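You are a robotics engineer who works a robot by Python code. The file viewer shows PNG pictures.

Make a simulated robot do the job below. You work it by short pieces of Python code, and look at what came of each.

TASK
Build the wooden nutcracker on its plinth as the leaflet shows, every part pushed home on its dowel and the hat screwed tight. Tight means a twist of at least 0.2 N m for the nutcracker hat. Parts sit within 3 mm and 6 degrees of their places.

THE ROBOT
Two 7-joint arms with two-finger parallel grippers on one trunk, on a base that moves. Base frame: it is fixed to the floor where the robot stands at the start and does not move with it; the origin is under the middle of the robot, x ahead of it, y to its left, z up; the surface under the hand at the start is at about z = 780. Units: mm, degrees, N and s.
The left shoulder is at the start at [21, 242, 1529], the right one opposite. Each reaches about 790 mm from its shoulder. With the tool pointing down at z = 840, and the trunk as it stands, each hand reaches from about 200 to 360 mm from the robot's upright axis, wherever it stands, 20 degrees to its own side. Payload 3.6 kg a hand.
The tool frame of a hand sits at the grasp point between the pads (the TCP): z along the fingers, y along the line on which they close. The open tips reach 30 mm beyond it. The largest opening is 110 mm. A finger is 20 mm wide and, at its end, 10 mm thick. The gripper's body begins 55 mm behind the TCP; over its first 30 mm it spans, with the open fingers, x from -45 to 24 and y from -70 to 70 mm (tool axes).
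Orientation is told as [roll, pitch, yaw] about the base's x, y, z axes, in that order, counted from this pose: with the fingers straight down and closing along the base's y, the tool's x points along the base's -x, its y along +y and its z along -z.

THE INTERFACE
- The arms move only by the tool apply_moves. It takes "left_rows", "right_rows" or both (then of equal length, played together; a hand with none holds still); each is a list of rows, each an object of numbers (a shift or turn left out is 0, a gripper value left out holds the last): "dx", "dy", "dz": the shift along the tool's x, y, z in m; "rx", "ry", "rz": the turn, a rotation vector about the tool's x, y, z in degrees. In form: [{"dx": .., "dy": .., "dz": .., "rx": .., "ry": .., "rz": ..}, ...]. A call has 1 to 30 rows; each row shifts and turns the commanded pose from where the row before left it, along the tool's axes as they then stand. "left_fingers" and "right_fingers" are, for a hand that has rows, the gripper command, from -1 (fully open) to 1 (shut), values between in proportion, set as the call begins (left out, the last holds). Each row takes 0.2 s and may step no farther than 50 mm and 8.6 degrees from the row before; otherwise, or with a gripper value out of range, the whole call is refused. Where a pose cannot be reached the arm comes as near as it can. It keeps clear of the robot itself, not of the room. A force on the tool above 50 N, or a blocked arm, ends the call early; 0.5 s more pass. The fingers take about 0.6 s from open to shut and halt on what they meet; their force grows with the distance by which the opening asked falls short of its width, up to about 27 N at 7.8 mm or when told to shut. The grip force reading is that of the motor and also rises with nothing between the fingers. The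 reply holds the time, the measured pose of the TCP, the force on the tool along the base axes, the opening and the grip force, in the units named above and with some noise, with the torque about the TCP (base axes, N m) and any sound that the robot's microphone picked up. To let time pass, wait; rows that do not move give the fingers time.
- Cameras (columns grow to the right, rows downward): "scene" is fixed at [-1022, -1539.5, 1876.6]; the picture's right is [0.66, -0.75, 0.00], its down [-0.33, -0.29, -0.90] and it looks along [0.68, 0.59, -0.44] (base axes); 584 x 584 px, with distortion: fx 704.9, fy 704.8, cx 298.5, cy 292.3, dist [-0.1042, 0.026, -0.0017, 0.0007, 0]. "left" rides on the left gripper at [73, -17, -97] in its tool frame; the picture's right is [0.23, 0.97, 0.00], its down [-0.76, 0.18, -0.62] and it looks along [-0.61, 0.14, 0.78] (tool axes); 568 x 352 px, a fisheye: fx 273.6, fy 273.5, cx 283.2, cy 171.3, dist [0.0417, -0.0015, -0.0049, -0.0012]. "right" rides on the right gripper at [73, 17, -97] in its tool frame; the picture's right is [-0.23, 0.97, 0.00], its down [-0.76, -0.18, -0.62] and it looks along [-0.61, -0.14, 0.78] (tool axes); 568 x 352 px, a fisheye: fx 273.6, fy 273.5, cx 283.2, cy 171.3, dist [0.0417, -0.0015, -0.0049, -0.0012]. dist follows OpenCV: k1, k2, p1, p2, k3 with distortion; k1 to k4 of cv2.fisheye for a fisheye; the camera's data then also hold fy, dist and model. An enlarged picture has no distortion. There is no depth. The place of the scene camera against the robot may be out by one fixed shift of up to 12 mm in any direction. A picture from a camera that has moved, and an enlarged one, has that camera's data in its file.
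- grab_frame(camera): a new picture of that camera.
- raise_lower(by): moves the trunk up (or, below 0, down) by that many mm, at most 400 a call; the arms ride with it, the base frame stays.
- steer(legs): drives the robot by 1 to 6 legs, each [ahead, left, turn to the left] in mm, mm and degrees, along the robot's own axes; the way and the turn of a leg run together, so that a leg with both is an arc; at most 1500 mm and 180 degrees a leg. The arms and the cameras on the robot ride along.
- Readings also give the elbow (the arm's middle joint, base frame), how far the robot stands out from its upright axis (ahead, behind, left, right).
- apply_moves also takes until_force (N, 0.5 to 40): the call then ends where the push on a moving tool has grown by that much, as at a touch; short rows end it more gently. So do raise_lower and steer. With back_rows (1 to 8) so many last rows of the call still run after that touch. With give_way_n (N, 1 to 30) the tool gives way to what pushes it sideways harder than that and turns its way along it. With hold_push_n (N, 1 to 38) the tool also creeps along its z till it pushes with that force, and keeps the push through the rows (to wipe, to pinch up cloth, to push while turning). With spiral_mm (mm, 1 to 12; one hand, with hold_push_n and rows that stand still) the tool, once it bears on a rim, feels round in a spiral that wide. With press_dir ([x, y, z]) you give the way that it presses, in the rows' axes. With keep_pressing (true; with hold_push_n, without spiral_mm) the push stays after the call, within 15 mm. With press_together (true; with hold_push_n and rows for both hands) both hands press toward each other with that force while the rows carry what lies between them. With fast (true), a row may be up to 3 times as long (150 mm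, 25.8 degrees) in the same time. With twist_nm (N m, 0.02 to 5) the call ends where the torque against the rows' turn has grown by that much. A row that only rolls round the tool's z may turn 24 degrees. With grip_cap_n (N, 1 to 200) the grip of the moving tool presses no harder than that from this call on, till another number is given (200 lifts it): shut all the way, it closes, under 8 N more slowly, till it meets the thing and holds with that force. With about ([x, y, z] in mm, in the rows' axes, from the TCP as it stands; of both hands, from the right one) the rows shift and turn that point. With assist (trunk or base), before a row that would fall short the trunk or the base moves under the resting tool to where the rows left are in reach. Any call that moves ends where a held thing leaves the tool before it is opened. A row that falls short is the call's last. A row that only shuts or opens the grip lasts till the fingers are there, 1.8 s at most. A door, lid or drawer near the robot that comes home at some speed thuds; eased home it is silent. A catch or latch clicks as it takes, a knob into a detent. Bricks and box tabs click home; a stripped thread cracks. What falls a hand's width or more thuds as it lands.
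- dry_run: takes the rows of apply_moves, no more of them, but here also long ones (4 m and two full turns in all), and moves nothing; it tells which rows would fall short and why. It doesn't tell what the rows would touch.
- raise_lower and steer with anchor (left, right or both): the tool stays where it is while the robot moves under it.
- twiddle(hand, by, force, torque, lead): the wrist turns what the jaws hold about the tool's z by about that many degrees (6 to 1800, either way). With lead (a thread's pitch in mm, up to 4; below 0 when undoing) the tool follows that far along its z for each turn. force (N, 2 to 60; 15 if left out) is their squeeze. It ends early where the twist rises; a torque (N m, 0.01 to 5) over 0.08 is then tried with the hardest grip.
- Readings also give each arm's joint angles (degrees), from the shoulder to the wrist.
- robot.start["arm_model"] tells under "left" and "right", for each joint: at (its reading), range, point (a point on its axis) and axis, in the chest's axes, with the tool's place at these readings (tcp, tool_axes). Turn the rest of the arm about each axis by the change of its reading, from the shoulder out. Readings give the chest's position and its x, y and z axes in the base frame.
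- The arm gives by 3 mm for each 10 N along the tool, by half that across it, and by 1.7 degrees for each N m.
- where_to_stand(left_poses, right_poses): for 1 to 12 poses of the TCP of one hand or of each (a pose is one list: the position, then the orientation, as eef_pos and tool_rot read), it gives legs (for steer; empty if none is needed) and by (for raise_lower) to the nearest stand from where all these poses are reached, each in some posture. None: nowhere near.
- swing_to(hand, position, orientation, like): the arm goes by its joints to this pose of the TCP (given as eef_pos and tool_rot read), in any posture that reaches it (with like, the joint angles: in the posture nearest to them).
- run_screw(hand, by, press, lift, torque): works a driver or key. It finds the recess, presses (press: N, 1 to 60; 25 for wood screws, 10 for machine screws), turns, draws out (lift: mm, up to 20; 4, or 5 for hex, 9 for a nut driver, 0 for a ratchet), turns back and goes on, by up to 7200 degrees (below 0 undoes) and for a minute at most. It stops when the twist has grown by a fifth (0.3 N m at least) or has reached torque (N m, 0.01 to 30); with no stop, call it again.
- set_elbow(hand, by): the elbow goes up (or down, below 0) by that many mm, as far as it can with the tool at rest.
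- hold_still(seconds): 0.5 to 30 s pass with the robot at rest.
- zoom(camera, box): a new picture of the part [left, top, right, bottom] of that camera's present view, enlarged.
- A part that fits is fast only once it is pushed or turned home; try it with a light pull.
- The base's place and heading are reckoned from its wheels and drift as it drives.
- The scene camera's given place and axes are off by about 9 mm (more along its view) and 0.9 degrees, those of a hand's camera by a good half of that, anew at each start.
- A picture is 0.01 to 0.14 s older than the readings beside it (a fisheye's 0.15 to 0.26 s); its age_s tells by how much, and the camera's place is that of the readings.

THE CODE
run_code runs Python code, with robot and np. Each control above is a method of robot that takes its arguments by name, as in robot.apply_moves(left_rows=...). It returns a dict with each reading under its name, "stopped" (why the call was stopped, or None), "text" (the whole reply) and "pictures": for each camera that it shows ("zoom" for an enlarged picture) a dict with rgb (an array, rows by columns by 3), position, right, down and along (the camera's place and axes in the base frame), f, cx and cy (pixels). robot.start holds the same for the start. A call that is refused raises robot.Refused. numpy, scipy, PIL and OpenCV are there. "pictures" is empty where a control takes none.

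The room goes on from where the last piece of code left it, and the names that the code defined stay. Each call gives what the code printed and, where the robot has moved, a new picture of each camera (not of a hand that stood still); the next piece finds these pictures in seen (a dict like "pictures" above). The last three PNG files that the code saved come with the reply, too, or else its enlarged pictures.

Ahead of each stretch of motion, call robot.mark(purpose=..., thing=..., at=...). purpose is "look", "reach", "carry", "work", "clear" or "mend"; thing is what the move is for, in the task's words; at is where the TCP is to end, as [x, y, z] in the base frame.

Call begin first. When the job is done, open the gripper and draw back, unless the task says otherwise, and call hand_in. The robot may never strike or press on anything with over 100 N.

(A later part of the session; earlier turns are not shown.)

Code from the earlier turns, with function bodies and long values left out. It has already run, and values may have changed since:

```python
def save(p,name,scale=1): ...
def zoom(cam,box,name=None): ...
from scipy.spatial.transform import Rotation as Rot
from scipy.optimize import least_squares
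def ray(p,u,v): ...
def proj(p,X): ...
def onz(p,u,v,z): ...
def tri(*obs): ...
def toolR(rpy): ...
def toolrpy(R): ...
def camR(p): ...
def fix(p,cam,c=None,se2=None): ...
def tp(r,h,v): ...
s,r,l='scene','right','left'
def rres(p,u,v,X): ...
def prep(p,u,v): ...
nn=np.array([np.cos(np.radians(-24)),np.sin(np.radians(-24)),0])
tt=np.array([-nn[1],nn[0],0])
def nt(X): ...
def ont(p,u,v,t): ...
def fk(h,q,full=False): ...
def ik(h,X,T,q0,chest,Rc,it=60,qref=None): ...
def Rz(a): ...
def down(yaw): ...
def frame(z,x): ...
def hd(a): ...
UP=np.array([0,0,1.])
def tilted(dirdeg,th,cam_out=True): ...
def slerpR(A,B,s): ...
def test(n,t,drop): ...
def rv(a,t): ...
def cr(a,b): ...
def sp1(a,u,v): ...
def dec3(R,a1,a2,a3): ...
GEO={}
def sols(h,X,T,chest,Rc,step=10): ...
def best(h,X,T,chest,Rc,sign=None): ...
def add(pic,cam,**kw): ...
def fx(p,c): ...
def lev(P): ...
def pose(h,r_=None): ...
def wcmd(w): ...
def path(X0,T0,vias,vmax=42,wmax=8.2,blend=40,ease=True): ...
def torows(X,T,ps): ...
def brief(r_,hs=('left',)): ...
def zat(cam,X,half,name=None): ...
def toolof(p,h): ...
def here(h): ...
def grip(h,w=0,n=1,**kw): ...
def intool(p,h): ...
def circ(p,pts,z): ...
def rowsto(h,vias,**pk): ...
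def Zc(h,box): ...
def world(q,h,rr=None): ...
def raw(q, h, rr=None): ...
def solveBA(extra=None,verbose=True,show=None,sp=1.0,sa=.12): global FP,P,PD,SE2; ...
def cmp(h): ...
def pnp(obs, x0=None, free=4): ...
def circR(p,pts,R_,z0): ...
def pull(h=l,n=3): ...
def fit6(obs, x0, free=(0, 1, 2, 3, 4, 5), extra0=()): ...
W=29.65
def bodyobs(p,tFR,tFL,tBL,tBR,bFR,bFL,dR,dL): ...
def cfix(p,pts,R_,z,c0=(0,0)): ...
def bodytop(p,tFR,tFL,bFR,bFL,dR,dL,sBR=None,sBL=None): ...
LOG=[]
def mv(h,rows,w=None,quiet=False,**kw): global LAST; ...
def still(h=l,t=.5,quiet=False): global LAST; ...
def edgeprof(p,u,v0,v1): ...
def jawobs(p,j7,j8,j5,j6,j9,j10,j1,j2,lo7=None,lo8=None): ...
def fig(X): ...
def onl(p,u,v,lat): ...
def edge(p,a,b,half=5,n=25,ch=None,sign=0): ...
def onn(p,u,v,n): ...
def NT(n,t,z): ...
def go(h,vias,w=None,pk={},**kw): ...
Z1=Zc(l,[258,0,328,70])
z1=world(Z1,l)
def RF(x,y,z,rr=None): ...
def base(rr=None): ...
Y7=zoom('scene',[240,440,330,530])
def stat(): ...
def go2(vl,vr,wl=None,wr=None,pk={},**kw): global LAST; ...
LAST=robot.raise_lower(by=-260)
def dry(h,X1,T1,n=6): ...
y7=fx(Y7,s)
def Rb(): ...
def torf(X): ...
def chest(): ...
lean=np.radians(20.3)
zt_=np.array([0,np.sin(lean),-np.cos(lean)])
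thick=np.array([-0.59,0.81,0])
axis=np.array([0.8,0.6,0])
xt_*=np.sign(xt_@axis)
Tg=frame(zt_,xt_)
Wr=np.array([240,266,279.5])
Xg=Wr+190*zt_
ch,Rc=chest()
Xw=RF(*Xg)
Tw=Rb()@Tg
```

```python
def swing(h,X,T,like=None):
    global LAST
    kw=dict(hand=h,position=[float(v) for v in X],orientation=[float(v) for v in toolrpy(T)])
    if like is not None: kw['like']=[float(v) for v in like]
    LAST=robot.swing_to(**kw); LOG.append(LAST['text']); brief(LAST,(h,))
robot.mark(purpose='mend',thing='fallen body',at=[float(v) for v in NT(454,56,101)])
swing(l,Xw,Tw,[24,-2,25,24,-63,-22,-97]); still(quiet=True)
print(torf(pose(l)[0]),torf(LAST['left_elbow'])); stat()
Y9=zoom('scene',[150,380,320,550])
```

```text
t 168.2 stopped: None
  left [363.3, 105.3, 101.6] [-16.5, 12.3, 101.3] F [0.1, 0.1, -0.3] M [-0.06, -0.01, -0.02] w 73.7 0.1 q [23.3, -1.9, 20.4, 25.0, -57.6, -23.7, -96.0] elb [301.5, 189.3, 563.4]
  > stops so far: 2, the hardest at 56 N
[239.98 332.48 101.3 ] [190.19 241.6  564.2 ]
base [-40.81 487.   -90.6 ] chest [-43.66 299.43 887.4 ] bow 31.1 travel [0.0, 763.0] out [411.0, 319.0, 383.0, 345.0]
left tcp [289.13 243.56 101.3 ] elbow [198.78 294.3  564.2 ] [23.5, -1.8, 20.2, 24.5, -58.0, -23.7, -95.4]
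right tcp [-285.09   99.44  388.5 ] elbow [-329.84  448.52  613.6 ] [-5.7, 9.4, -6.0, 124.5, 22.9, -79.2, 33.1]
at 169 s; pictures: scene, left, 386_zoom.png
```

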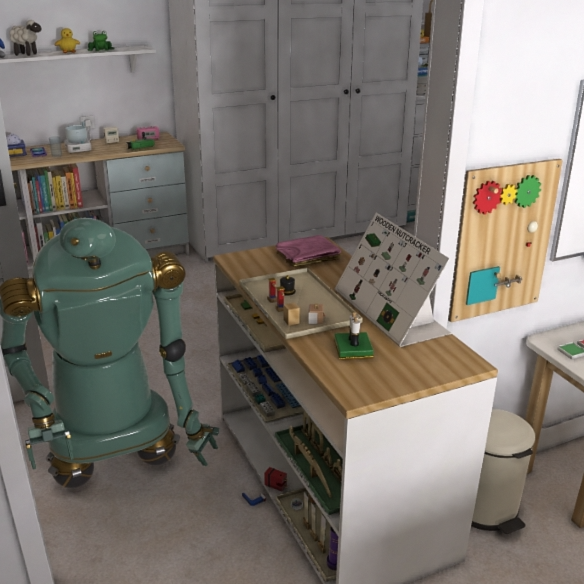

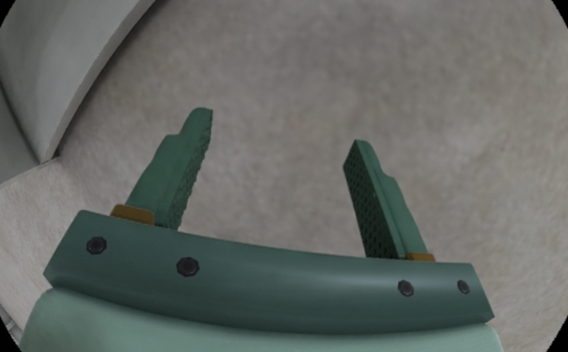

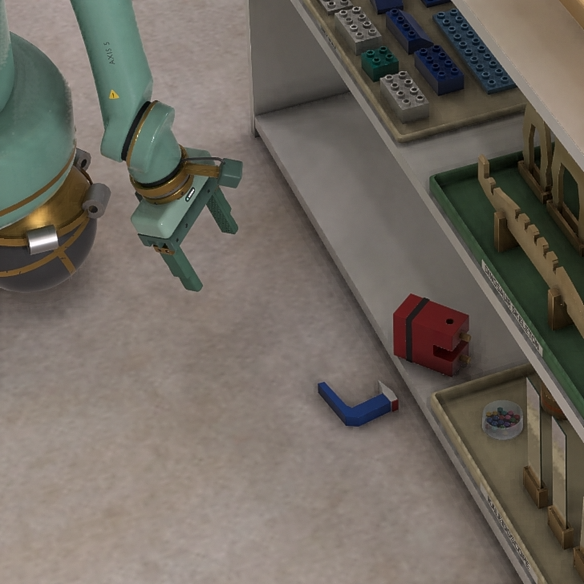

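```python
y9=fx(Y9,s); print(proj(y9,[tp(LAST,l,[x_,y_,30]) for x_ in (10,-10) for y_ in (-41.8,41.8)]))
def slide(dn,dt,turn=0,**kw):
    global LAST
    d=Rb().T@(dn*nn+dt*tt); LAST=robot.steer(legs=[[float(d[0]),float(d[1]),turn]],**kw); LOG.append(LAST['text'])
    print('stopped',LAST['stopped'],'base',base(),'tcp',nt(pose(l)[0]),'elbow',nt(np.array(LAST['left_elbow'])),'F',LAST['left_ft_force'],[x for x in LAST['text'].split('\n') if 'heard' in x])
c=nt(pose(l)[0]); slide(412-c[0],112-c[1]); still(quiet=True)
Y9=zoom('scene',[200,410,320,530]); RB1=LAST; BB1=Zc(l,[150,0,400,180])
print(proj(fx(Y9,s),[tp(LAST,l,[x_,y_,30]) for x_ in (10,-10) for y_ in (-41.8,41.8)]))
```

```text
[[241.18 235.16]
 [204.93 291.96]
 [227.68 232.66]
 [191.3  289.19]]
stopped None base [ 84.8  355.09 -90.6 ] tcp [410.57 112.41 100.6 ] elbow [323.09 164.1  563.8 ] F [-0.7, -0.3, 0.8] []
[[295.08 246.98]
 [246.39 330.74]
 [274.73 243.1 ]
 [225.82 326.45]]
at 171 s; pictures: scene, right, left, 390_zoom.png, 391_zoom.png
```

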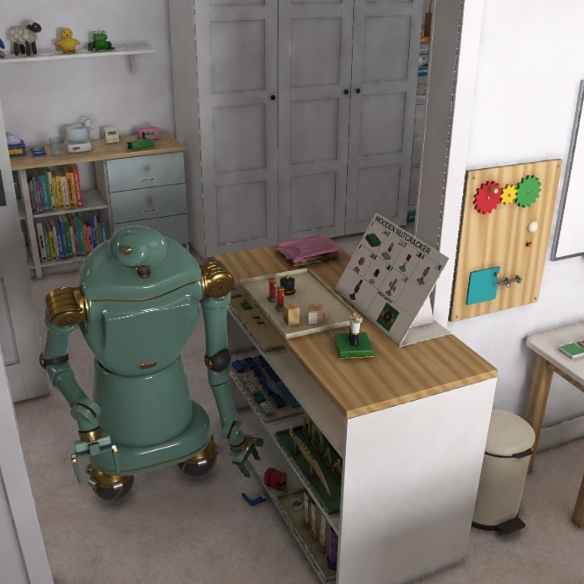

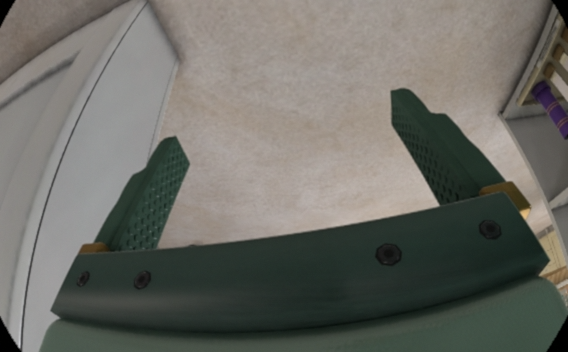

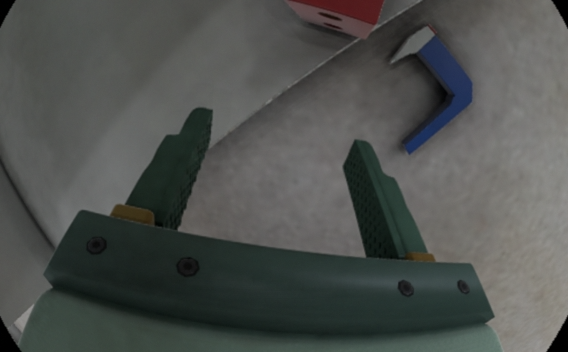

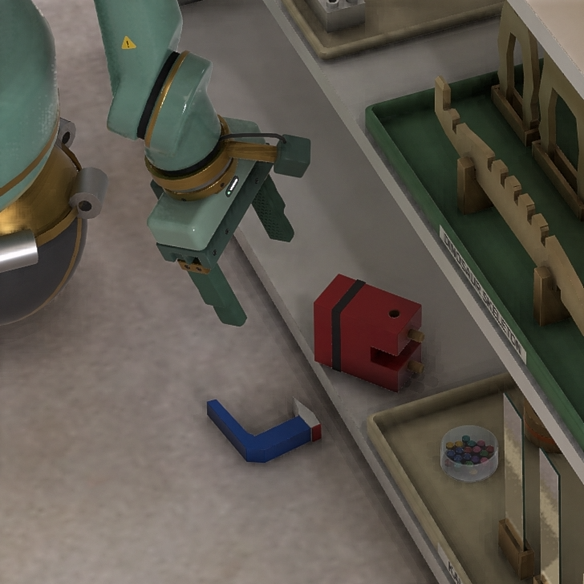

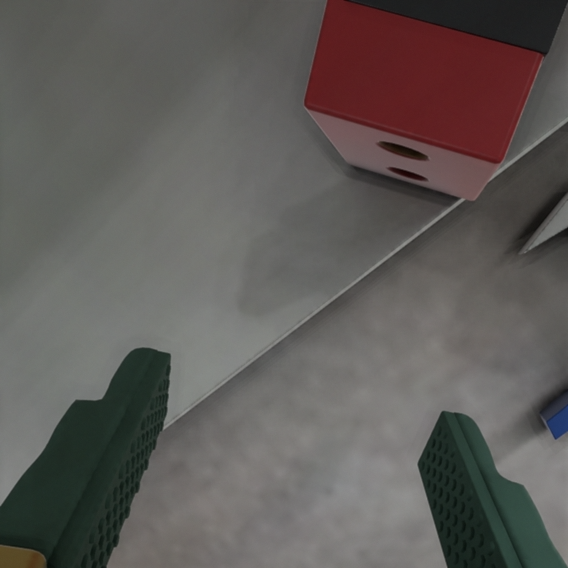

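```python
b1=world(BB1,l)
def fitlying(obs):
    def f(x):
        a=np.array([np.cos(np.radians(x[3])),np.sin(np.radians(x[3])),0]); b=np.cross(UP,a); out=[]
        for p,u,v,(qa,qb,qz) in obs:
            o,d=ray(p,u,v); w=x[:3]+qa*a+qb*b+qz*UP-o; out.append(w-d*(w@d))
        return np.concatenate(out)
    so=least_squares(f,[*NT(458,64,96),-77]); print('top end-centre',nt(so.x[:3]),'axis rel n',so.x[3]+24,np.linalg.norm(so.fun.reshape(-1,3),axis=1)); return so.x
xb=fitlying([(b1,503,162,(0,-19.4,0)),(b1,304,106,(0,19.4,0)),(b1,475,200,(0,-19.4,-59.5)),(b1,349,166,(0,19.4,-59.5))])
print('shelf edge',nt(onz(b1,163,431,36)),nt(onz(b1,568,121,36)))
BB2=Zc(l,[380,15,490,165]); b2=world(BB2,l)
print('tips',[nt(tp(LAST,l,[0,y_,30])) for y_ in (-36.8,-19.8,0,19.8,36.8)])
```

```text
top end-centre [454.55  56.6   93.69] axis rel n -53.070183088965095 [0.11 0.39 0.08 0.51]
shelf edge [443.54 175.78  36.  ] [440.16  17.21  36.  ]
tips [array([448.47, 134.79,  82.51]), array([435.77, 124.53,  77.8 ]), array([420.97, 112.57,  72.31]), array([406.18, 100.61,  66.81]), array([393.47,  90.35,  62.1 ])]
at 171 s; pictures: 393_zoom.png
```

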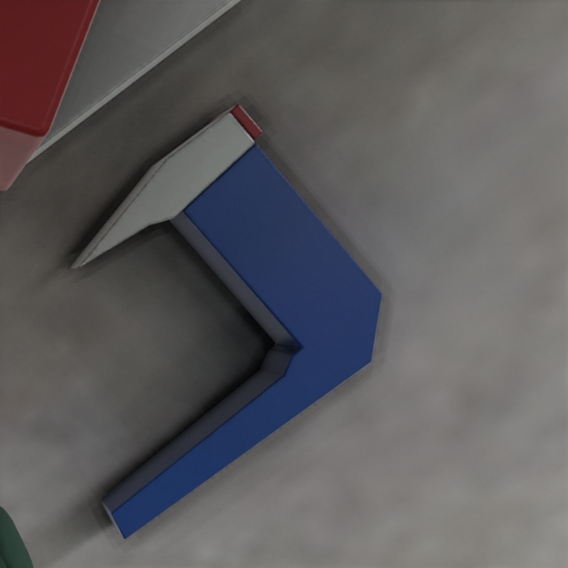

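```python
slide(44.5,-67,until_force=5); still(quiet=True)
Y9=zoom('scene',[200,410,320,530]); BB3=Zc(l,[180,20,400,220])
```

```text
stopped None base [123.36 290.38 -90.7 ] tcp [454.75  48.34 101.4 ] elbow [364.93  99.86 565.2 ] F [0.1, -0.5, 0.0] []
at 174 s; pictures: scene, right, left, 396_zoom.png, 397_zoom.png
```

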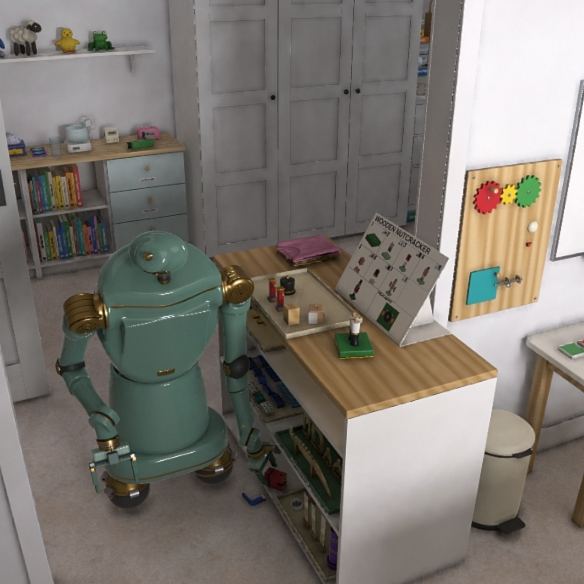

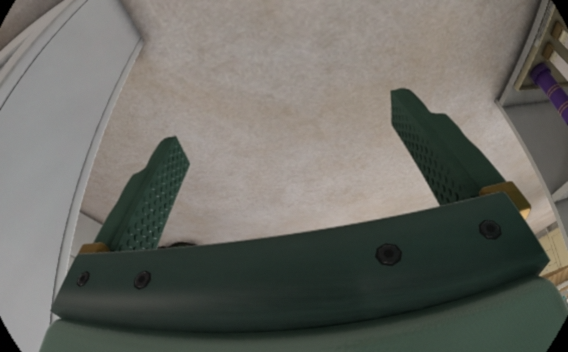

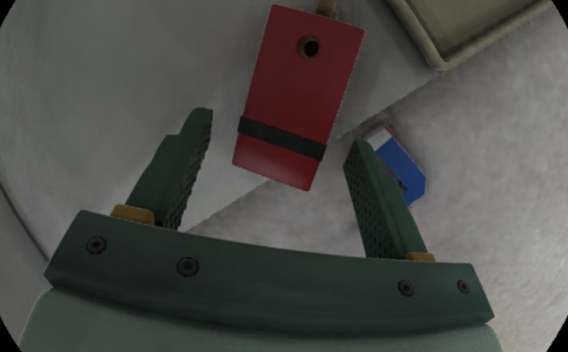

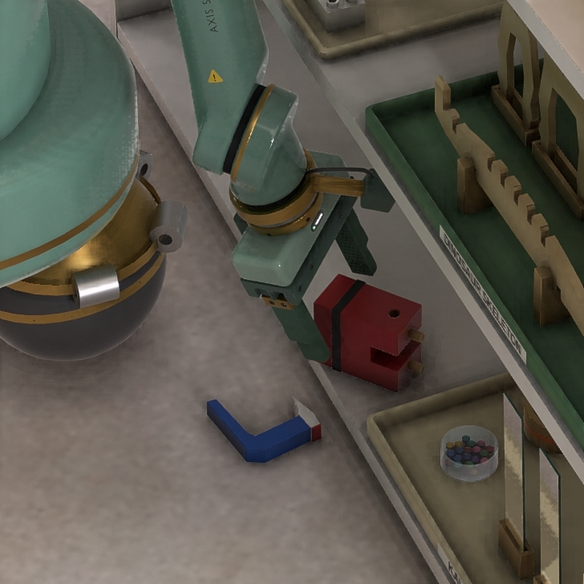

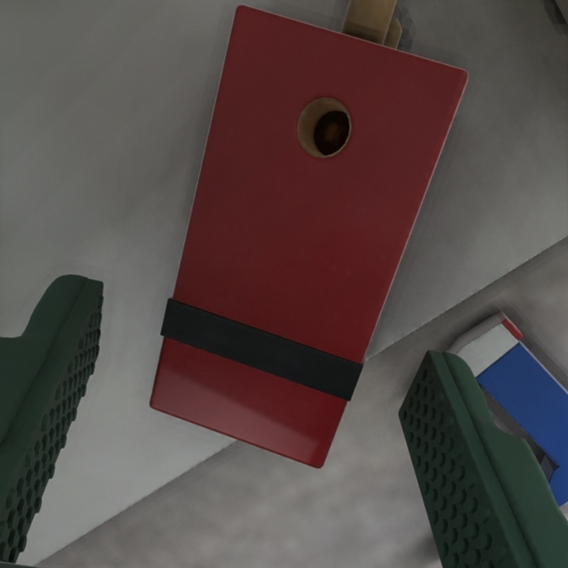

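```python
grip(l,0,grip_cap_n=10); grip(l,0,n=3,grip_cap_n=200)
print(nt(np.array(LAST['left_elbow'])))
Y9=zoom('scene',[220,430,310,520]); BB4=Zc(l,[180,0,400,220]); RB4=LAST
```

```text
t 176.8 stopped: None
  left [433.9, -141.0, 101.4] [-16.1, 12.6, 101.2] F [-1.1, 0.4, 8.0] M [0.01, 0.23, -0.03] w 45.5 7.8 q [23.4, -1.7, 19.9, 24.3, -58.6, -23.0, -94.7] elb [374.9, -58.3, 564.5]
  > left joints allow a turn about the tool's z of: [90.0, -280.0]
  > stops so far: 2, the hardest at 56 N
t 177.7 stopped: None
  left [434.3, -140.6, 101.1] [-16.6, 12.3, 101.2] F [0.5, -1.0, 5.4] M [-0.02, 0.03, -0.01] w 39.8 26.5 q [23.6, -1.8, 20.3, 24.4, -57.8, -23.6, -95.7] elb [372.1, -59.2, 565.3]
  > left joints allow a turn about the tool's z of: [90.0, -280.0]
  > stops so far: 2, the hardest at 56 N
[364.01  97.26 565.3 ]
at 178 s; pictures: scene, left, 401_zoom.png, 402_zoom.png
```

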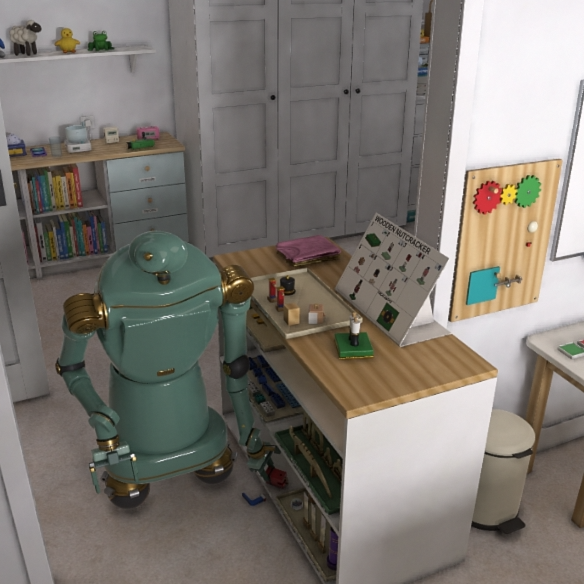

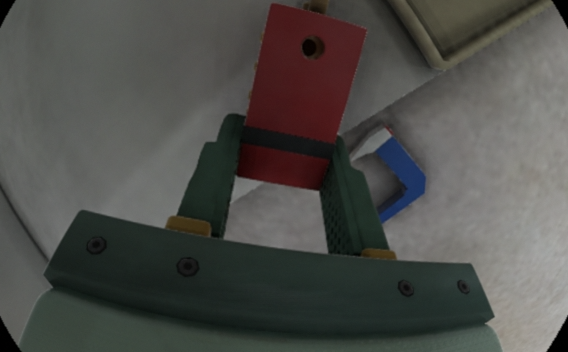

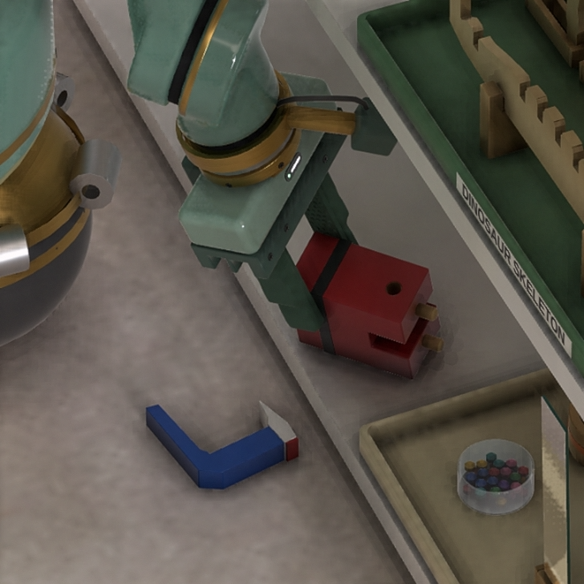

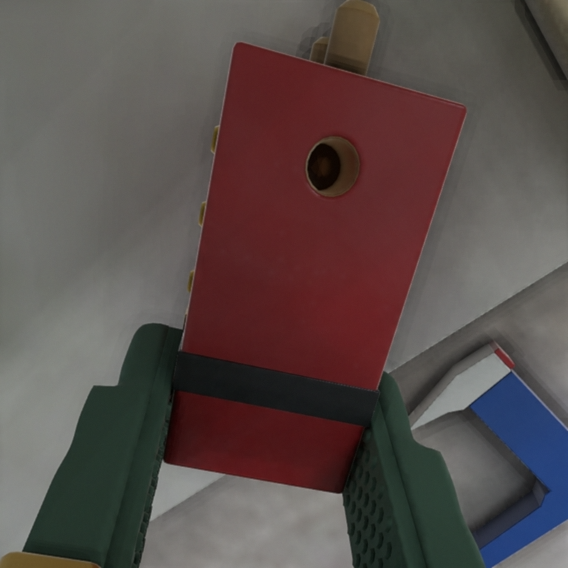

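```python
X,T=pose(l); mv(l,torows(X,T,[(X+[0,0,5.5],T)])); print(nt(np.array(LAST['left_elbow'])))
slide(-60,70,until_force=8)
slide(-125,125,until_force=8) if not LAST['stopped'] else None
still(); BB5=Zc(l,[180,0,400,220]); RB5=LAST
```

```text
t 179.0 stopped: None
  left [434.0, -141.9, 107.0] [-16.5, 12.2, 101.5] F [0.0, -0.8, -1.6] M [0.02, 0.03, -0.01] w 39.8 26.9 q [20.8, -3.5, 22.6, 31.5, -49.9, -25.2, -105.7] elb [373.0, -38.8, 565.0]
  > left joints allow a turn about the tool's z of: [150.0, -300.0]
  > stops so far: 2, the hardest at 56 N
[356.53 116.27 565.  ]
stopped None base [ 68.33 360.13 -90.6 ] tcp [395.62 114.29 107.  ] elbow [297.15 181.78 564.4 ] F [0.5, -0.4, -1.6] []
stopped None base [-59.74 478.14 -90.7 ] tcp [268.99 235.69 107.  ] elbow [172.19 302.16 564.3 ] F [-0.8, 0.1, -1.3] []
t 185.8 stopped: None
  left [341.6, 105.8, 107.0] [-16.5, 12.3, 101.0] F [0.0, 0.2, -1.3] M [0.0, 0.02, -0.01] w 39.8 26.5 q [20.8, -3.5, 22.6, 31.5, -49.9, -25.2, -105.7] elb [280.2, 206.0, 564.3]
  > stops so far: 2, the hardest at 56 N
at 186 s; pictures: scene, right, left, 408_zoom.png
```

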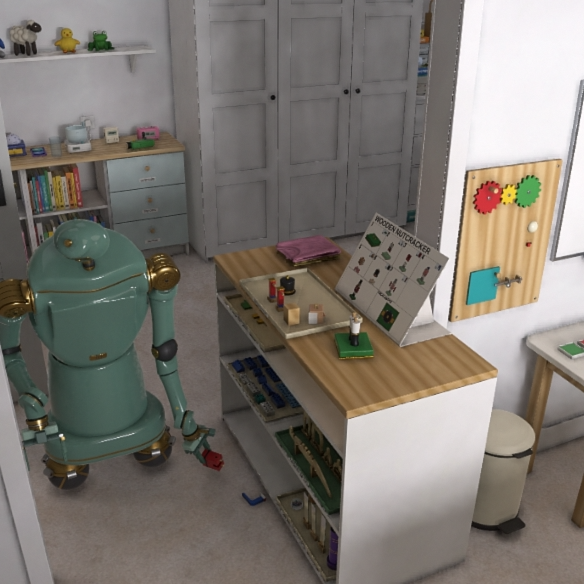

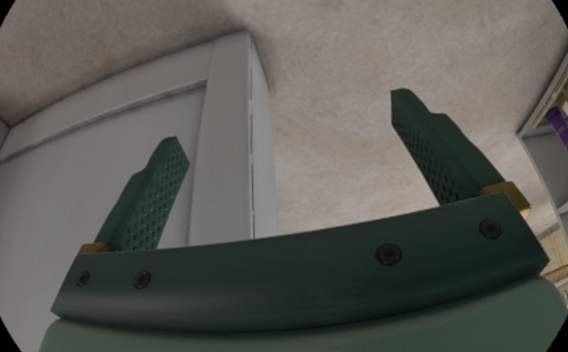

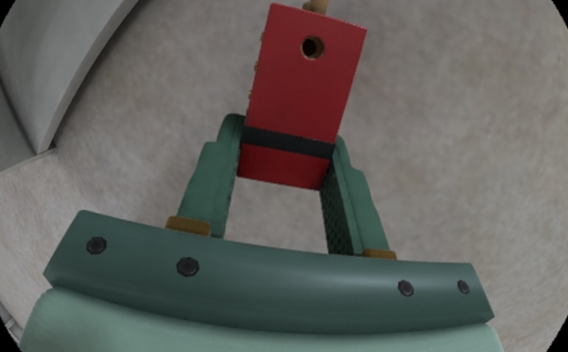

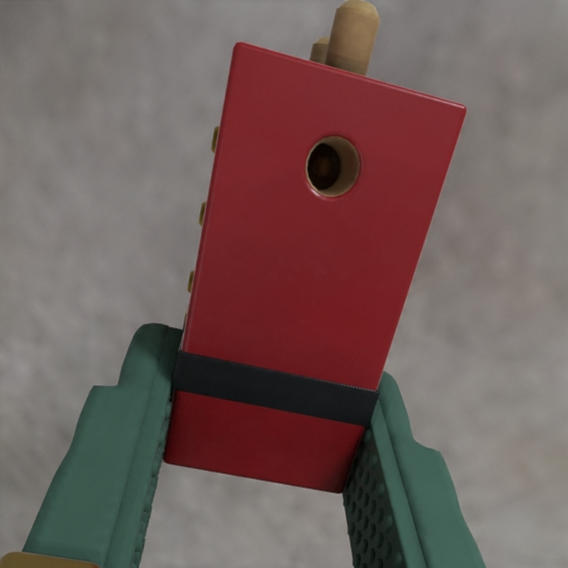

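```python
# body axes in the left tool frame: a = bottom to top, f = front, s = out of the gripped side
def fitside(p,bF,bB,tB,tF,dow=None):
    def f(x):
        Rm=Rot.from_rotvec(np.radians(x[3:6])).as_matrix(); out=[]
        for (u,v),Q in ((bF,[0,-19.6,0]),(bB,[0,19.6,0]),(tB,[75.6,19.6,0]),(tF,[75.6,-19.6,0]))+(((dow,[75.6+11.3,0,14.2]),) if dow else ()):
            o,d=ray(p,u,v); w=Rm@Q+x[:3]-o; out.append(w-d*(w@d))
        return np.r_[np.concatenate(out),x[3]*.5,x[5]*.5]
    so=least_squares(f,[-10,0,5,0,-12,0]); print(so.x,np.abs(so.fun).max()); return so.x[:3],Rot.from_rotvec(np.radians(so.x[3:6])).as_matrix()
o_,Rm=fitside(BB5,(164,462),(343,493),(467,107),(235,41))
aL=Rm[:,0]; topL=o_+Rm@[75.6,0,30.2]; print(aL,topL)
ch,Rc=chest()
for x_ in (380,420,460):
  for z_ in (430,500,570):
    for tilt in (35,50):
        ax=np.array([0,-np.sin(np.radians(tilt)),np.cos(np.radians(tilt))])   # body's axis, robot frame
        sd=np.array([0,-np.cos(np.radians(tilt)),-np.sin(np.radians(tilt))])  # into the gripped side
        Bm=np.stack([ax,np.cross(sd,ax),sd],1); TL=Bm@Rm.T; top=np.array([x_,0,z_]); XL=top-TL@topL
        res=[best(l,RF(*XL),Rb()@TL,ch,Rc,-1)]
        for xs in (1,-1):
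            TR=frame(-ax,[xs,0,0]); XR=top+ax*15; res.append(best(r,RF(*XR),Rb()@TR,ch,Rc,-1))
        print(x_,z_,tilt,[None if a is None else (int(a[0]),a[1].round().astype(int).tolist(),torf(a[2]).round().astype(int).tolist()) for a in res])
```

```text
[ -8.1    0.15   3.9   -0.05 -12.58  -0.3 ] 0.17804047987302596
[ 0.98 -0.01  0.22] [59.11 -0.18 49.84]
380 430 35 [(48, [17, 28, -31, 95, 111, -62, 96], [157, 375, 597]), (24, [84, 32, -113, 119, 41, -46, -61], [416, -386, 701]), (24, [84, 32, -113, 119, 41, -46, 119], [416, -386, 701])]
380 430 50 [(33, [9, 15, -15, 110, 85, -84, 121], [111, 317, 587]), (29, [82, 37, -116, 115, 21, -20, -61], [397, -410, 701]), (29, [82, 37, -116, 115, 21, -20, 119], [397, -410, 701])]
380 500 35 [(32, [6, 10, -7, 112, 102, -95, 119], [98, 290, 585]), (13, [110, 24, -130, 131, 34, -44, -32], [484, -351, 803]), (13, [110, 24, -130, 131, 34, -44, 148], [484, -351, 803])]
380 500 50 [(19, [5, 0, -3, 125, 89, -114, 136], [91, 242, 584]), (16, [101, 35, -128, 128, 9, -26, -33], [444, -405, 767]), (16, [101, 35, -128, 128, 9, -26, 147], [444, -405, 767])]
380 570 35 [(17, [5, 2, -1, 126, 106, -113, 137], [92, 253, 584]), (3, [135, 13, -139, 140, 23, -37, -3], [504, -295, 930]), (3, [129, 20, -133, 140, 36, -41, 162], [501, -327, 896])]
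380 570 50 [(7, [8, -9, 1, 137, 103, -141, 159], [105, 195, 582]), (4, [120, 31, -135, 139, 5, -31, -13], [477, -386, 849]), (4, [111, 37, -126, 139, 22, -32, 147], [456, -412, 816])]
420 430 35 [(50, [24, 27, -32, 90, 113, -64, 98], [191, 369, 591]), (30, [89, 31, -113, 114, 49, -41, -68], [431, -381, 717]), (30, [89, 31, -113, 114, 49, -41, 112], [431, -381, 717])]
420 430 50 [(38, [19, 22, -23, 105, 88, -77, 124], [164, 350, 585]), (34, [77, 38, -104, 110, 55, -21, -97], [383, -414, 690]), (34, [77, 38, -104, 110, 55, -21, 83], [383, -414, 690])]
420 500 35 [(37, [15, 17, -14, 107, 104, -86, 119], [146, 327, 581]), (18, [107, 29, -122, 125, 49, -41, -52], [471, -374, 792]), (18, [107, 29, -122, 125, 49, -41, 128], [471, -374, 792])]
420 500 50 [(24, [14, 9, -9, 119, 90, -105, 139], [138, 285, 573]), (21, [96, 39, -117, 122, 38, -22, -66], [428, -419, 755]), (21, [96, 39, -117, 122, 38, -22, 114], [428, -419, 755])]
420 570 35 [(23, [13, 2, -1, 121, 107, -114, 140], [133, 254, 572]), (9, [133, 20, -135, 134, 39, -30, -26], [498, -330, 918]), (9, [133, 20, -135, 134, 39, -30, 154], [498, -330, 918])]
420 570 50 [(13, [17, 9, -8, 131, 98, -117, 157], [154, 287, 571]), (11, [124, 31, -136, 133, 3, -21, -12], [479, -385, 870]), (11, [116, 37, -127, 133, 28, -23, 139], [461, -410, 836])]
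460 430 35 [(47, [31, 26, -34, 84, 116, -66, 98], [226, 363, 589]), (36, [84, 32, -102, 108, 64, -44, -85], [418, -384, 703]), (36, [84, 32, -102, 108, 64, -44, 95], [418, -384, 703])]
460 430 50 [(45, [30, 28, -33, 99, 92, -69, 124], [220, 374, 594]), (40, [81, 36, -104, 103, 74, -20, -113], [401, -404, 700]), (40, [81, 36, -104, 103, 74, -20, 67], [401, -404, 700])]
460 500 35 [(43, [25, 24, -23, 101, 108, -77, 117], [198, 358, 586]), (25, [102, 32, -112, 119, 65, -42, -71], [458, -387, 775]), (25, [102, 32, -112, 119, 65, -42, 109], [458, -387, 775])]
460 500 50 [(31, [22, 9, -9, 113, 92, -106, 140], [178, 284, 568]), (27, [100, 37, -116, 116, 56, -17, -82], [440, -411, 769]), (27, [100, 37, -116, 116, 56, -17, 98], [440, -411, 769])]
460 570 35 [(29, [21, 11, -7, 114, 107, -102, 138], [178, 296, 570]), (16, [129, 25, -129, 127, 61, -29, -53], [491, -356, 899]), (16, [129, 25, -129, 127, 61, -29, 127], [491, -356, 899])]
460 570 50 [(19, [57, 52, -61, 124, 92, -52, 152], [308, 472, 694]), (18, [119, 35, -127, 126, 41, -15, -55], [467, -404, 852]), (18, [119, 35, -127, 126, 41, -15, 125], [467, -404, 852])]
at 186 s; pictures: none, as the robot has not moved
```

```python
robot.mark(purpose='mend',thing='fallen body',at=[float(v) for v in RF(450,-10,430)])
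slide(-60,20)
tilt=45; ax=np.array([0,-np.sin(np.radians(tilt)),np.cos(np.radians(tilt))]); sd=np.array([0,-np.cos(np.radians(tilt)),-np.sin(np.radians(tilt))])
Bm=np.stack([ax,np.cross(sd,ax),sd],1); TL=Bm@Rm.T; top=np.array([450,0,420.]); XL=top-TL@topL; TR=frame(-ax,[-1,0,0])
X,T=pose(l); print(XL)
go2([(X+[0,0,110]+Rb()@[50,-30,0],T,40),(RF(*XL),Rb()@TL)],[(RF(*(top+ax*120)),Rb()@TR)],wr=80,pk=dict(vmax=30,wmax=7))
still(quiet=True); stat()
CC1=Zc(r,[190,20,380,210]); RC1=LAST; CC2=Zc(l,[180,0,400,220])
```

```text
stopped None base [-121.86  500.39  -90.9 ] tcp [207.79 254.41 106.  ] elbow [109.05 323.74 563.7 ] F [0.8, -0.2, -0.5] []
[450.11  73.76 396.83]
t 194.2 stopped: None
  left [-28.7, 68.2, 396.4] [-0.9, 57.6, -26.0] F [0.4, 0.3, -1.8] M [-0.01, -0.05, 0.01] w 39.8 26.5 q [80.3, 41.6, -112.9, 94.4, -13.8, 15.2, -137.7] elb [322.8, -25.4, 702.2]
  right [-176.5, 132.8, 505.0] [45.1, 0.1, -115.1] F [-0.5, 0.2, 0.4] M [0.02, -0.01, 0.02] w 80.1 0.1 q [20.5, 4.5, -7.0, 121.9, 90.2, -121.9, 63.2] elb [-215.9, 459.6, 563.0]
  > left joints allow a turn about the tool's z of: [70.0, -360.0]
  > right joints allow a turn about the tool's z of: [110.0, -230.0]
  > stops so far: 2, the hardest at 56 N
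base [-121.6   500.29  -90.9 ] chest [-123.89  313.18  886.4 ] bow 31.2 travel [0.0, 763.0] out [509.0, 304.0, 504.0, 314.0]
left tcp [-54.05  50.59 396.4 ] elbow [302.48 109.82 702.4 ] [80.2, 41.6, -112.8, 94.4, -13.7, 15.1, -137.7]
right tcp [-215.39   49.58  504.9 ] elbow [-384.17  332.05  563.  ] [20.5, 4.5, -6.9, 121.9, 90.2, -121.9, 63.1]
at 195 s; pictures: scene, right, left, 414_zoom.png, 415_zoom.png
```

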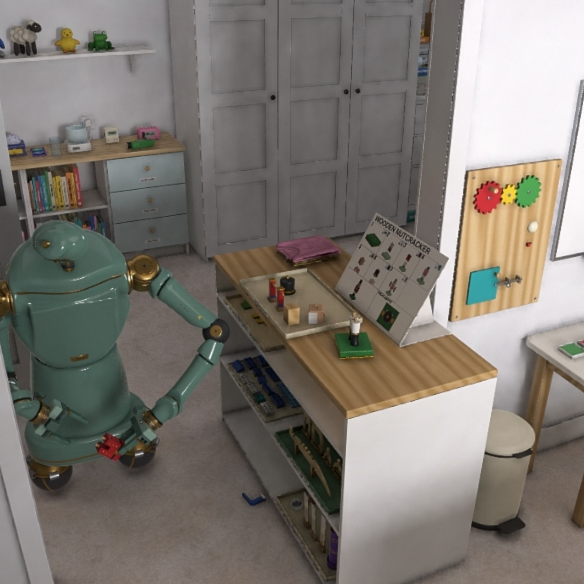

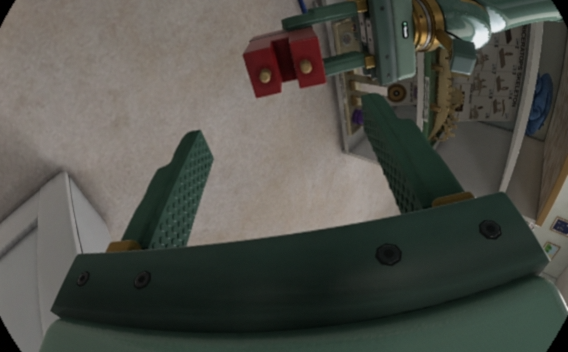

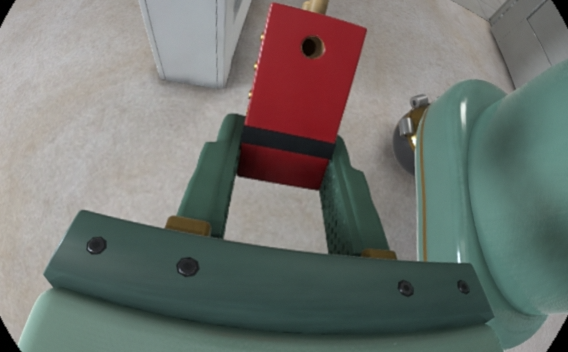

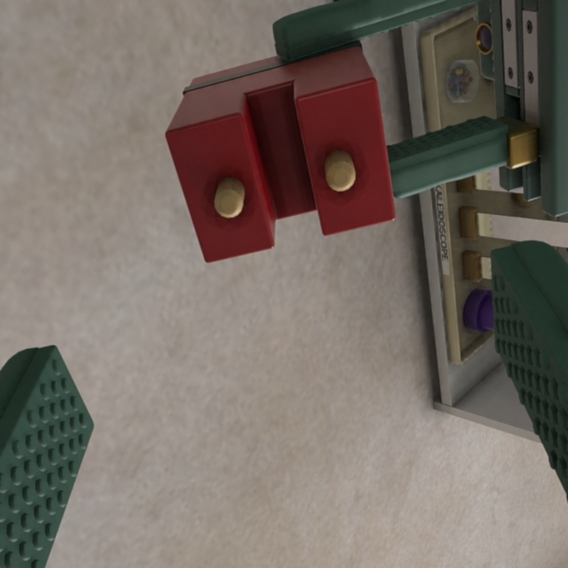

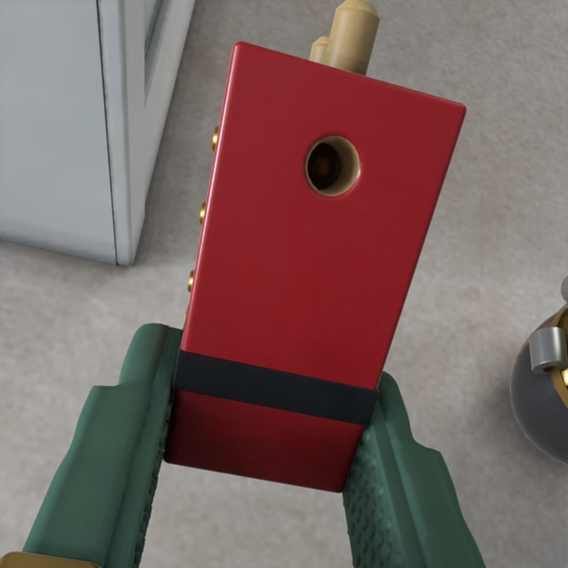

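```python
ob=[(CC1,165,131,[19.4,-W,0]),(CC1,377,78,[19.4,W,0]),(CC1,206,263,[-19.4,-W,0]),(CC1,395,220,[-19.4,W,0]),(CC1,189,80,[19.4,-W,75.3]),(CC1,360,42,[19.4,W,75.3]),(CC1,230,206,[0,-15.95,-11.2]),(CC1,340,180,[0,15.95,-11.2])]
xb=fit6(ob,[0,0,120,0,0,0])
XR_,TR_=pose(r); topW=tp(LAST,l,topL); print('by left',TR_.T@(topW-XR_),TR_.T@pose(l)[1]@Rm)
```

```text
pose [  2.86   2.94 120.76  -0.25  -0.76   0.53] extra [] res [0.3 0.6 0.7 0.8 1.4 1.6 0.8 0.8]
by left [  4.17   1.58 122.21] [[ 0.    1.   -0.01]
 [ 0.   -0.01 -1.  ]
 [-1.    0.   -0.  ]]
at 195 s; pictures: none, as the robot has not moved
```

```python
X,T=pose(r); go(r,[(X+T@[3.3,2.4,106],T)],pk=dict(vmax=25)); still(r,quiet=True)
CC3=Zc(r,[190,50,390,240]); RC3=LAST
```

```text
t 196.3 stopped: None
  right [-104.6, 103.1, 429.7] [45.1, 0.1, -115.1] F [0.1, -0.3, 0.2] M [0.01, 0.04, -0.01] w 80.1 0.1 q [18.4, -8.2, -11.2, 106.1, 67.7, -105.9, 43.2] elb [-150.3, 439.4, 566.3]
  > right joints allow a turn about the tool's z of: [0.0, -230.0]
  > stops so far: 2, the hardest at 56 N
at 197 s; pictures: scene, right, 420_zoom.png
```

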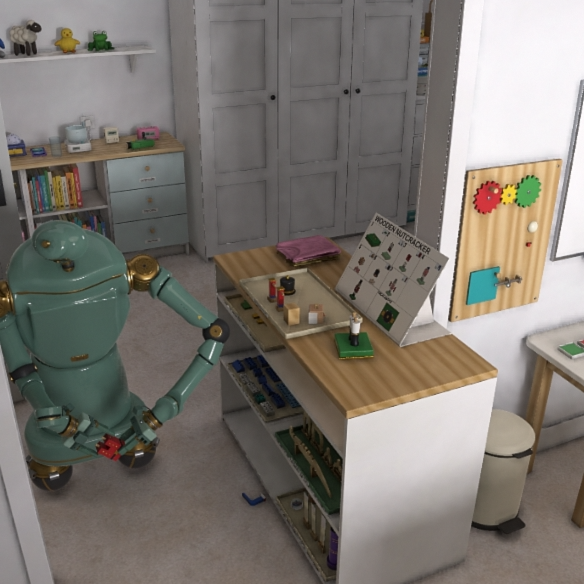

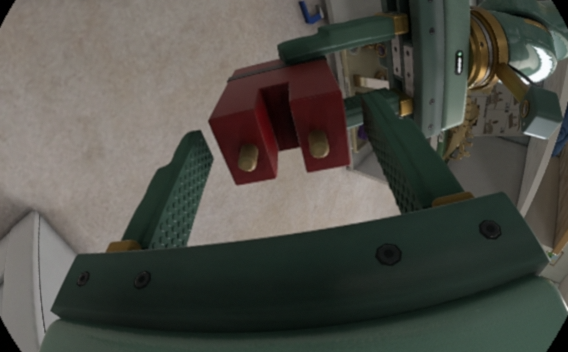

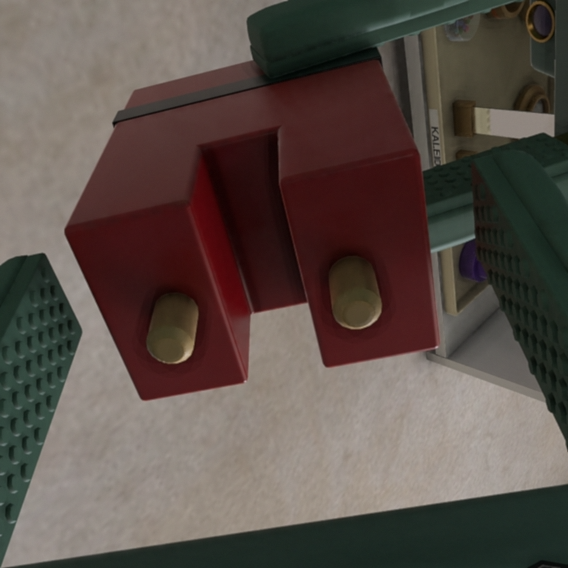

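```python
ob=[(CC3,66,229,[19.4,-W,0]),(CC3,416,151,[19.4,W,0]),(CC3,141,401,[-19.4,-W,0]),(CC3,439,347,[-19.4,W,0]),(CC3,135,91,[19.4,-W,75.3]),(CC3,171,346,[0,-15.95,-11.2]),(CC3,356,311,[0,15.95,-11.2])]
xb=fit6(ob,[0,0,15,0,0,0])
if abs(xb[1])>4 or abs(xb[2]-15)>4: raise RuntimeError('check')
mv(r,[dict(dy=float(xb[1])/1000,dz=float(xb[2]-15)/1000)],w=68,quiet=True)
grip(r,0,n=2); brief(LAST,(l,))
```

```text
pose [-0.66  0.18 17.02 -0.76 -0.1  -0.39] extra [] res [0.4 0.4 0.3 0.  0.1 0.2 0.2]
t 198.5 stopped: None
  right [-103.0, 101.6, 428.6] [45.3, 0.3, -115.0] F [1.0, 1.1, 1.2] M [0.04, 0.06, 0.04] w 59.6 27.1 q [18.5, -8.3, -11.4, 105.4, 67.5, -105.4, 42.8] elb [-148.6, 440.4, 569.4]
  > right joints allow a turn about the tool's z of: [0.0, -230.0]
  > stops so far: 2, the hardest at 56 N
t 198.5 stopped: None
  left [-28.8, 68.1, 396.2] [-0.7, 57.5, -25.7] F [-1.1, 0.2, -1.0] M [-0.07, -0.15, 0.05] w 39.8 27.0 q [80.2, 41.5, -112.8, 94.3, -13.7, 15.1, -137.6] elb [321.0, -22.7, 702.4]
  > right joints allow a turn about the tool's z of: [0.0, -230.0]
  > stops so far: 2, the hardest at 56 N
at 199 s; pictures: scene, right
```

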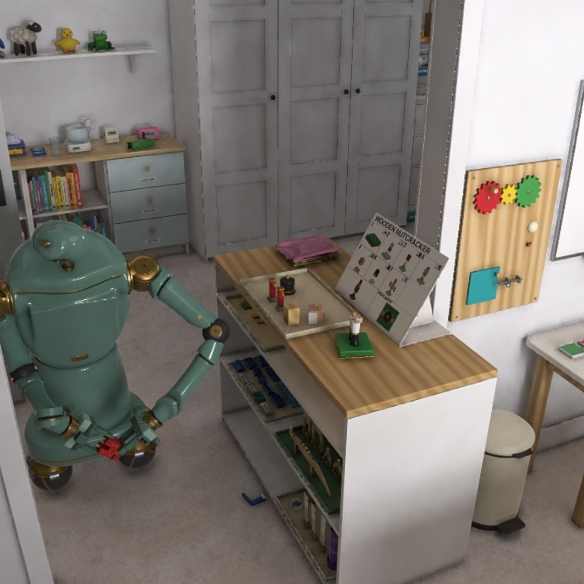

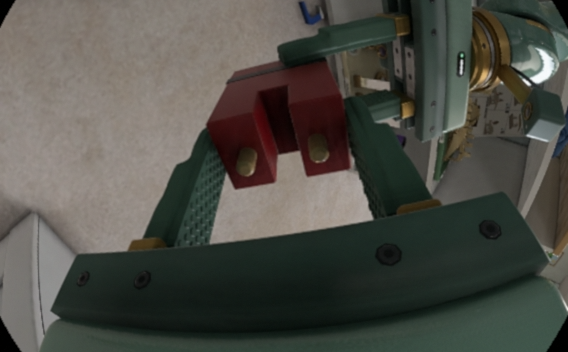

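```python
grip(l,64,quiet=True)
X,T=pose(l); go(l,[(X-T[:,2]*75,T)],quiet=True)
hdg=LAST['robot x, y, heading'][2]; ch,Rc=chest()
XP=RF(290,310,330); TP=down(hdg)
for mg,q,E in sols(l,XP,TP,ch,Rc,30): print(int(mg),q.round(),torf(E).round())
so=[x for x in sols(l,XP,TP,ch,Rc,10) if x[1][5]<0]; qP=min(so,key=lambda x:abs(torf(x[2])[1]-340)+abs(x[1][2])*.5)[1]; print(qP)
swing(l,XP,TP,qP)
X,T=pose(r); go(r,[(RF(380,-230,330),down(hdg+40),60),(RF(275,-290,170),down(hdg+99))],pk=dict(vmax=32,wmax=7)); still(r,quiet=True); stat()
CC4=Zc(r,[190,50,390,240]); RC4=LAST
```

```text
5 [ -2. -18.  28. 115.  29. -93.  -5.] [ 59. 161. 611.]
5 [ -2. -18.  28. 115. 154.  93. 120.] [ 59. 161. 611.]
28 [-10.   5.   9. 115.  36. -89.  20.] [ 22. 276. 624.]
29 [-10.  30.  -9. 115.  40. -81.  44.] [ 46. 393. 652.]
29 [  2.  52. -35. 115.  39. -71.  68.] [125. 479. 687.]
29 [ 43.  65. -88. 115.  34. -60.  94.] [238. 512. 721.]
3 [  86.   53. -144.  115.   24.  -53.  126.] [355. 483. 743.]
[-10.82  21.64  -2.59 114.77  39.2  -84.01  35.98]
t 203.4 stopped: None
  left [251.4, 114.0, 330.4] [0.0, -0.1, -114.8] F [1.1, -0.3, 0.2] M [0.02, 0.02, 0.01] w 63.9 0.0 q [-10.8, 21.9, -2.8, 114.7, 39.1, -83.7, 36.2] elb [404.8, 327.4, 642.9]
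  > stops so far: 2, the hardest at 56 N
t 207.6 stopped: None
  right [-286.1, 382.1, 172.8] [0.0, 0.3, -16.0] F [0.7, 0.9, -0.2] M [0.02, 0.03, 0.0] w 59.5 27.2 q [15.9, 31.9, -46.3, 71.3, 26.6, -45.1, -45.5] elb [-320.6, 537.6, 604.1]
  > right joints allow a turn about the tool's z of: [160.0, -220.0]
  > stops so far: 2, the hardest at 56 N
base [-121.6   500.29  -90.8 ] chest [-122.98  315.56  887.7 ] bow 31.1 travel [0.0, 763.0] out [371.0, 304.0, 421.0, 466.0]
left tcp [183.19 205.91 330.5 ] elbow [233.93 466.15 640.8 ] [-10.7, 21.9, -2.9, 114.6, 39.0, -83.8, 36.2]
right tcp [-416.79  232.47  172.9 ] elbow [-511.54  360.72  604.1 ] [15.9, 31.9, -46.2, 71.4, 26.7, -45.1, -45.4]
at 208 s; pictures: scene, right, left, 432_zoom.png
```

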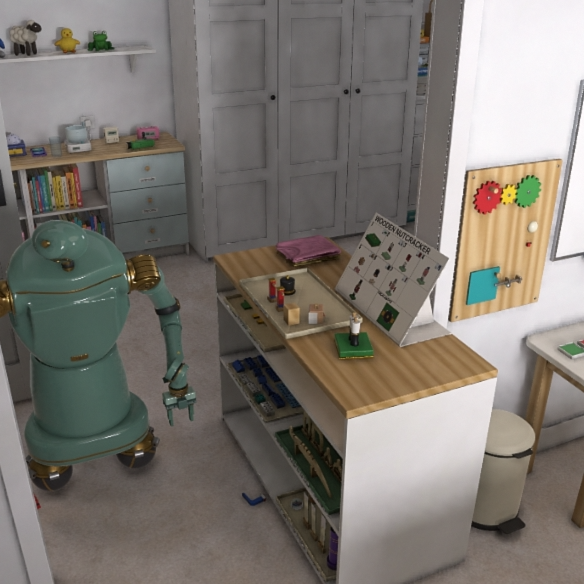

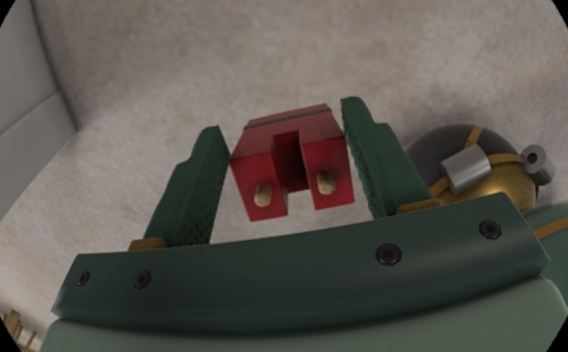

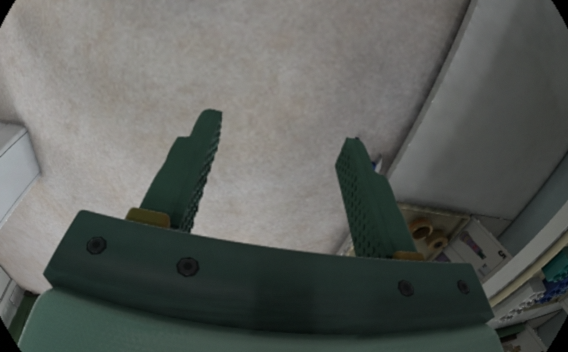

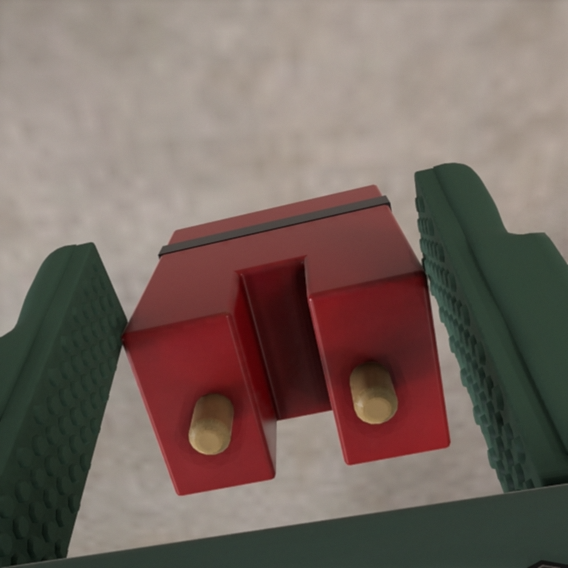

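```python
ob=[(CC4,124,335,[19.4,-W,0]),(CC4,427,271,[19.4,W,0]),(CC4,178,496,[-19.4,-W,0]),(CC4,450,447,[-19.4,W,0]),(CC4,175,230,[19.4,-W,75.3]),(CC4,377,184,[19.4,W,75.3]),(CC4,211,438,[0,-15.95,-11.2]),(CC4,375,407,[0,15.95,-11.2])]
xb=fit6(ob,[0,0,15,0,0,0])
for t_ in LOG[-4:]: print([x for x in t_.split('\n') if x.startswith(('time','right_grip','right_ft','left_ft','left_grip','heard'))])
```

```text
pose [-26.04   0.39  18.1    1.31 -11.53  -0.17] extra [] res [0.5 0.4 0.3 0.2 0.  0.1 0.2 0.4]
['time: 200.0', 'left_ft_force: [-0.2, -0.4, -0.9]', 'left_ft_torque: [0.0, -0.01, -0.01]', 'left_grip_width: 63.9', 'right_ft_force: [-0.5, 0.0, -0.4]', 'right_ft_torque: [-0.01, 0.06, 0.03]', 'right_grip_width: 59.6']
['time: 203.4', 'left_ft_force: [1.1, -0.3, 0.2]', 'left_ft_torque: [0.02, 0.02, 0.01]', 'left_grip_width: 63.9', 'right_ft_force: [0.9, 0.2, 0.4]', 'right_ft_torque: [0.01, 0.0, 0.05]', 'right_grip_width: 62.5']
['time: 207.6', 'left_ft_force: [-0.5, 0.0, -0.2]', 'left_ft_torque: [-0.03, 0.04, 0.02]', 'left_grip_width: 63.9', 'right_ft_force: [0.7, 0.9, -0.2]', 'right_ft_torque: [0.02, 0.03, 0.0]', 'right_grip_width: 59.5']
['time: 208.1', 'left_ft_force: [0.4, 0.3, -0.6]', 'left_ft_torque: [0.0, -0.01, 0.01]', 'left_grip_width: 63.9', 'right_ft_force: [0.4, 0.0, 0.4]', 'right_ft_torque: [0.02, 0.02, -0.05]', 'right_grip_width: 59.5']
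at 208 s; pictures: none, as the robot has not moved
```

```python
X,T=pose(r); Rm_=Rot.from_rotvec(np.radians(xb[3:6])).as_matrix(); Tb=T@Rm_
Tb2=frame(-UP,Tb[:,0]); T2=Tb2@Rm_.T
bot=xb[:3]+Rm_@[0,0,75.6]; depth=-(T2@bot)[2]; print(depth,toolrpy(T2))
X2=np.r_[X[:2],depth+12]
robot.mark(purpose='mend',thing='fallen body',at=[float(X2[0]),float(X2[1]),float(depth)])
go(r,[(X2,T2)],pk=dict(vmax=7,wmax=1.5)); still(r,quiet=True)
CC5=Zc(r,[190,50,390,240]); RC5b=LAST
```

```text
98.52803496736674 [  1.31  11.53 -15.73]
t 210.6 stopped: None
  right [-285.1, 379.0, 109.0] [1.1, 11.3, -15.8] F [-0.4, 0.3, -0.5] M [0.03, 0.01, -0.01] w 59.5 27.3 q [25.1, 14.8, -46.4, 38.8, 5.0, -37.1, -37.8] elb [-262.7, 462.2, 571.5]
  > right joints allow a turn about the tool's z of: [220.0, -190.0]
  > stops so far: 2, the hardest at 56 N
at 211 s; pictures: scene, right, 437_zoom.png
```

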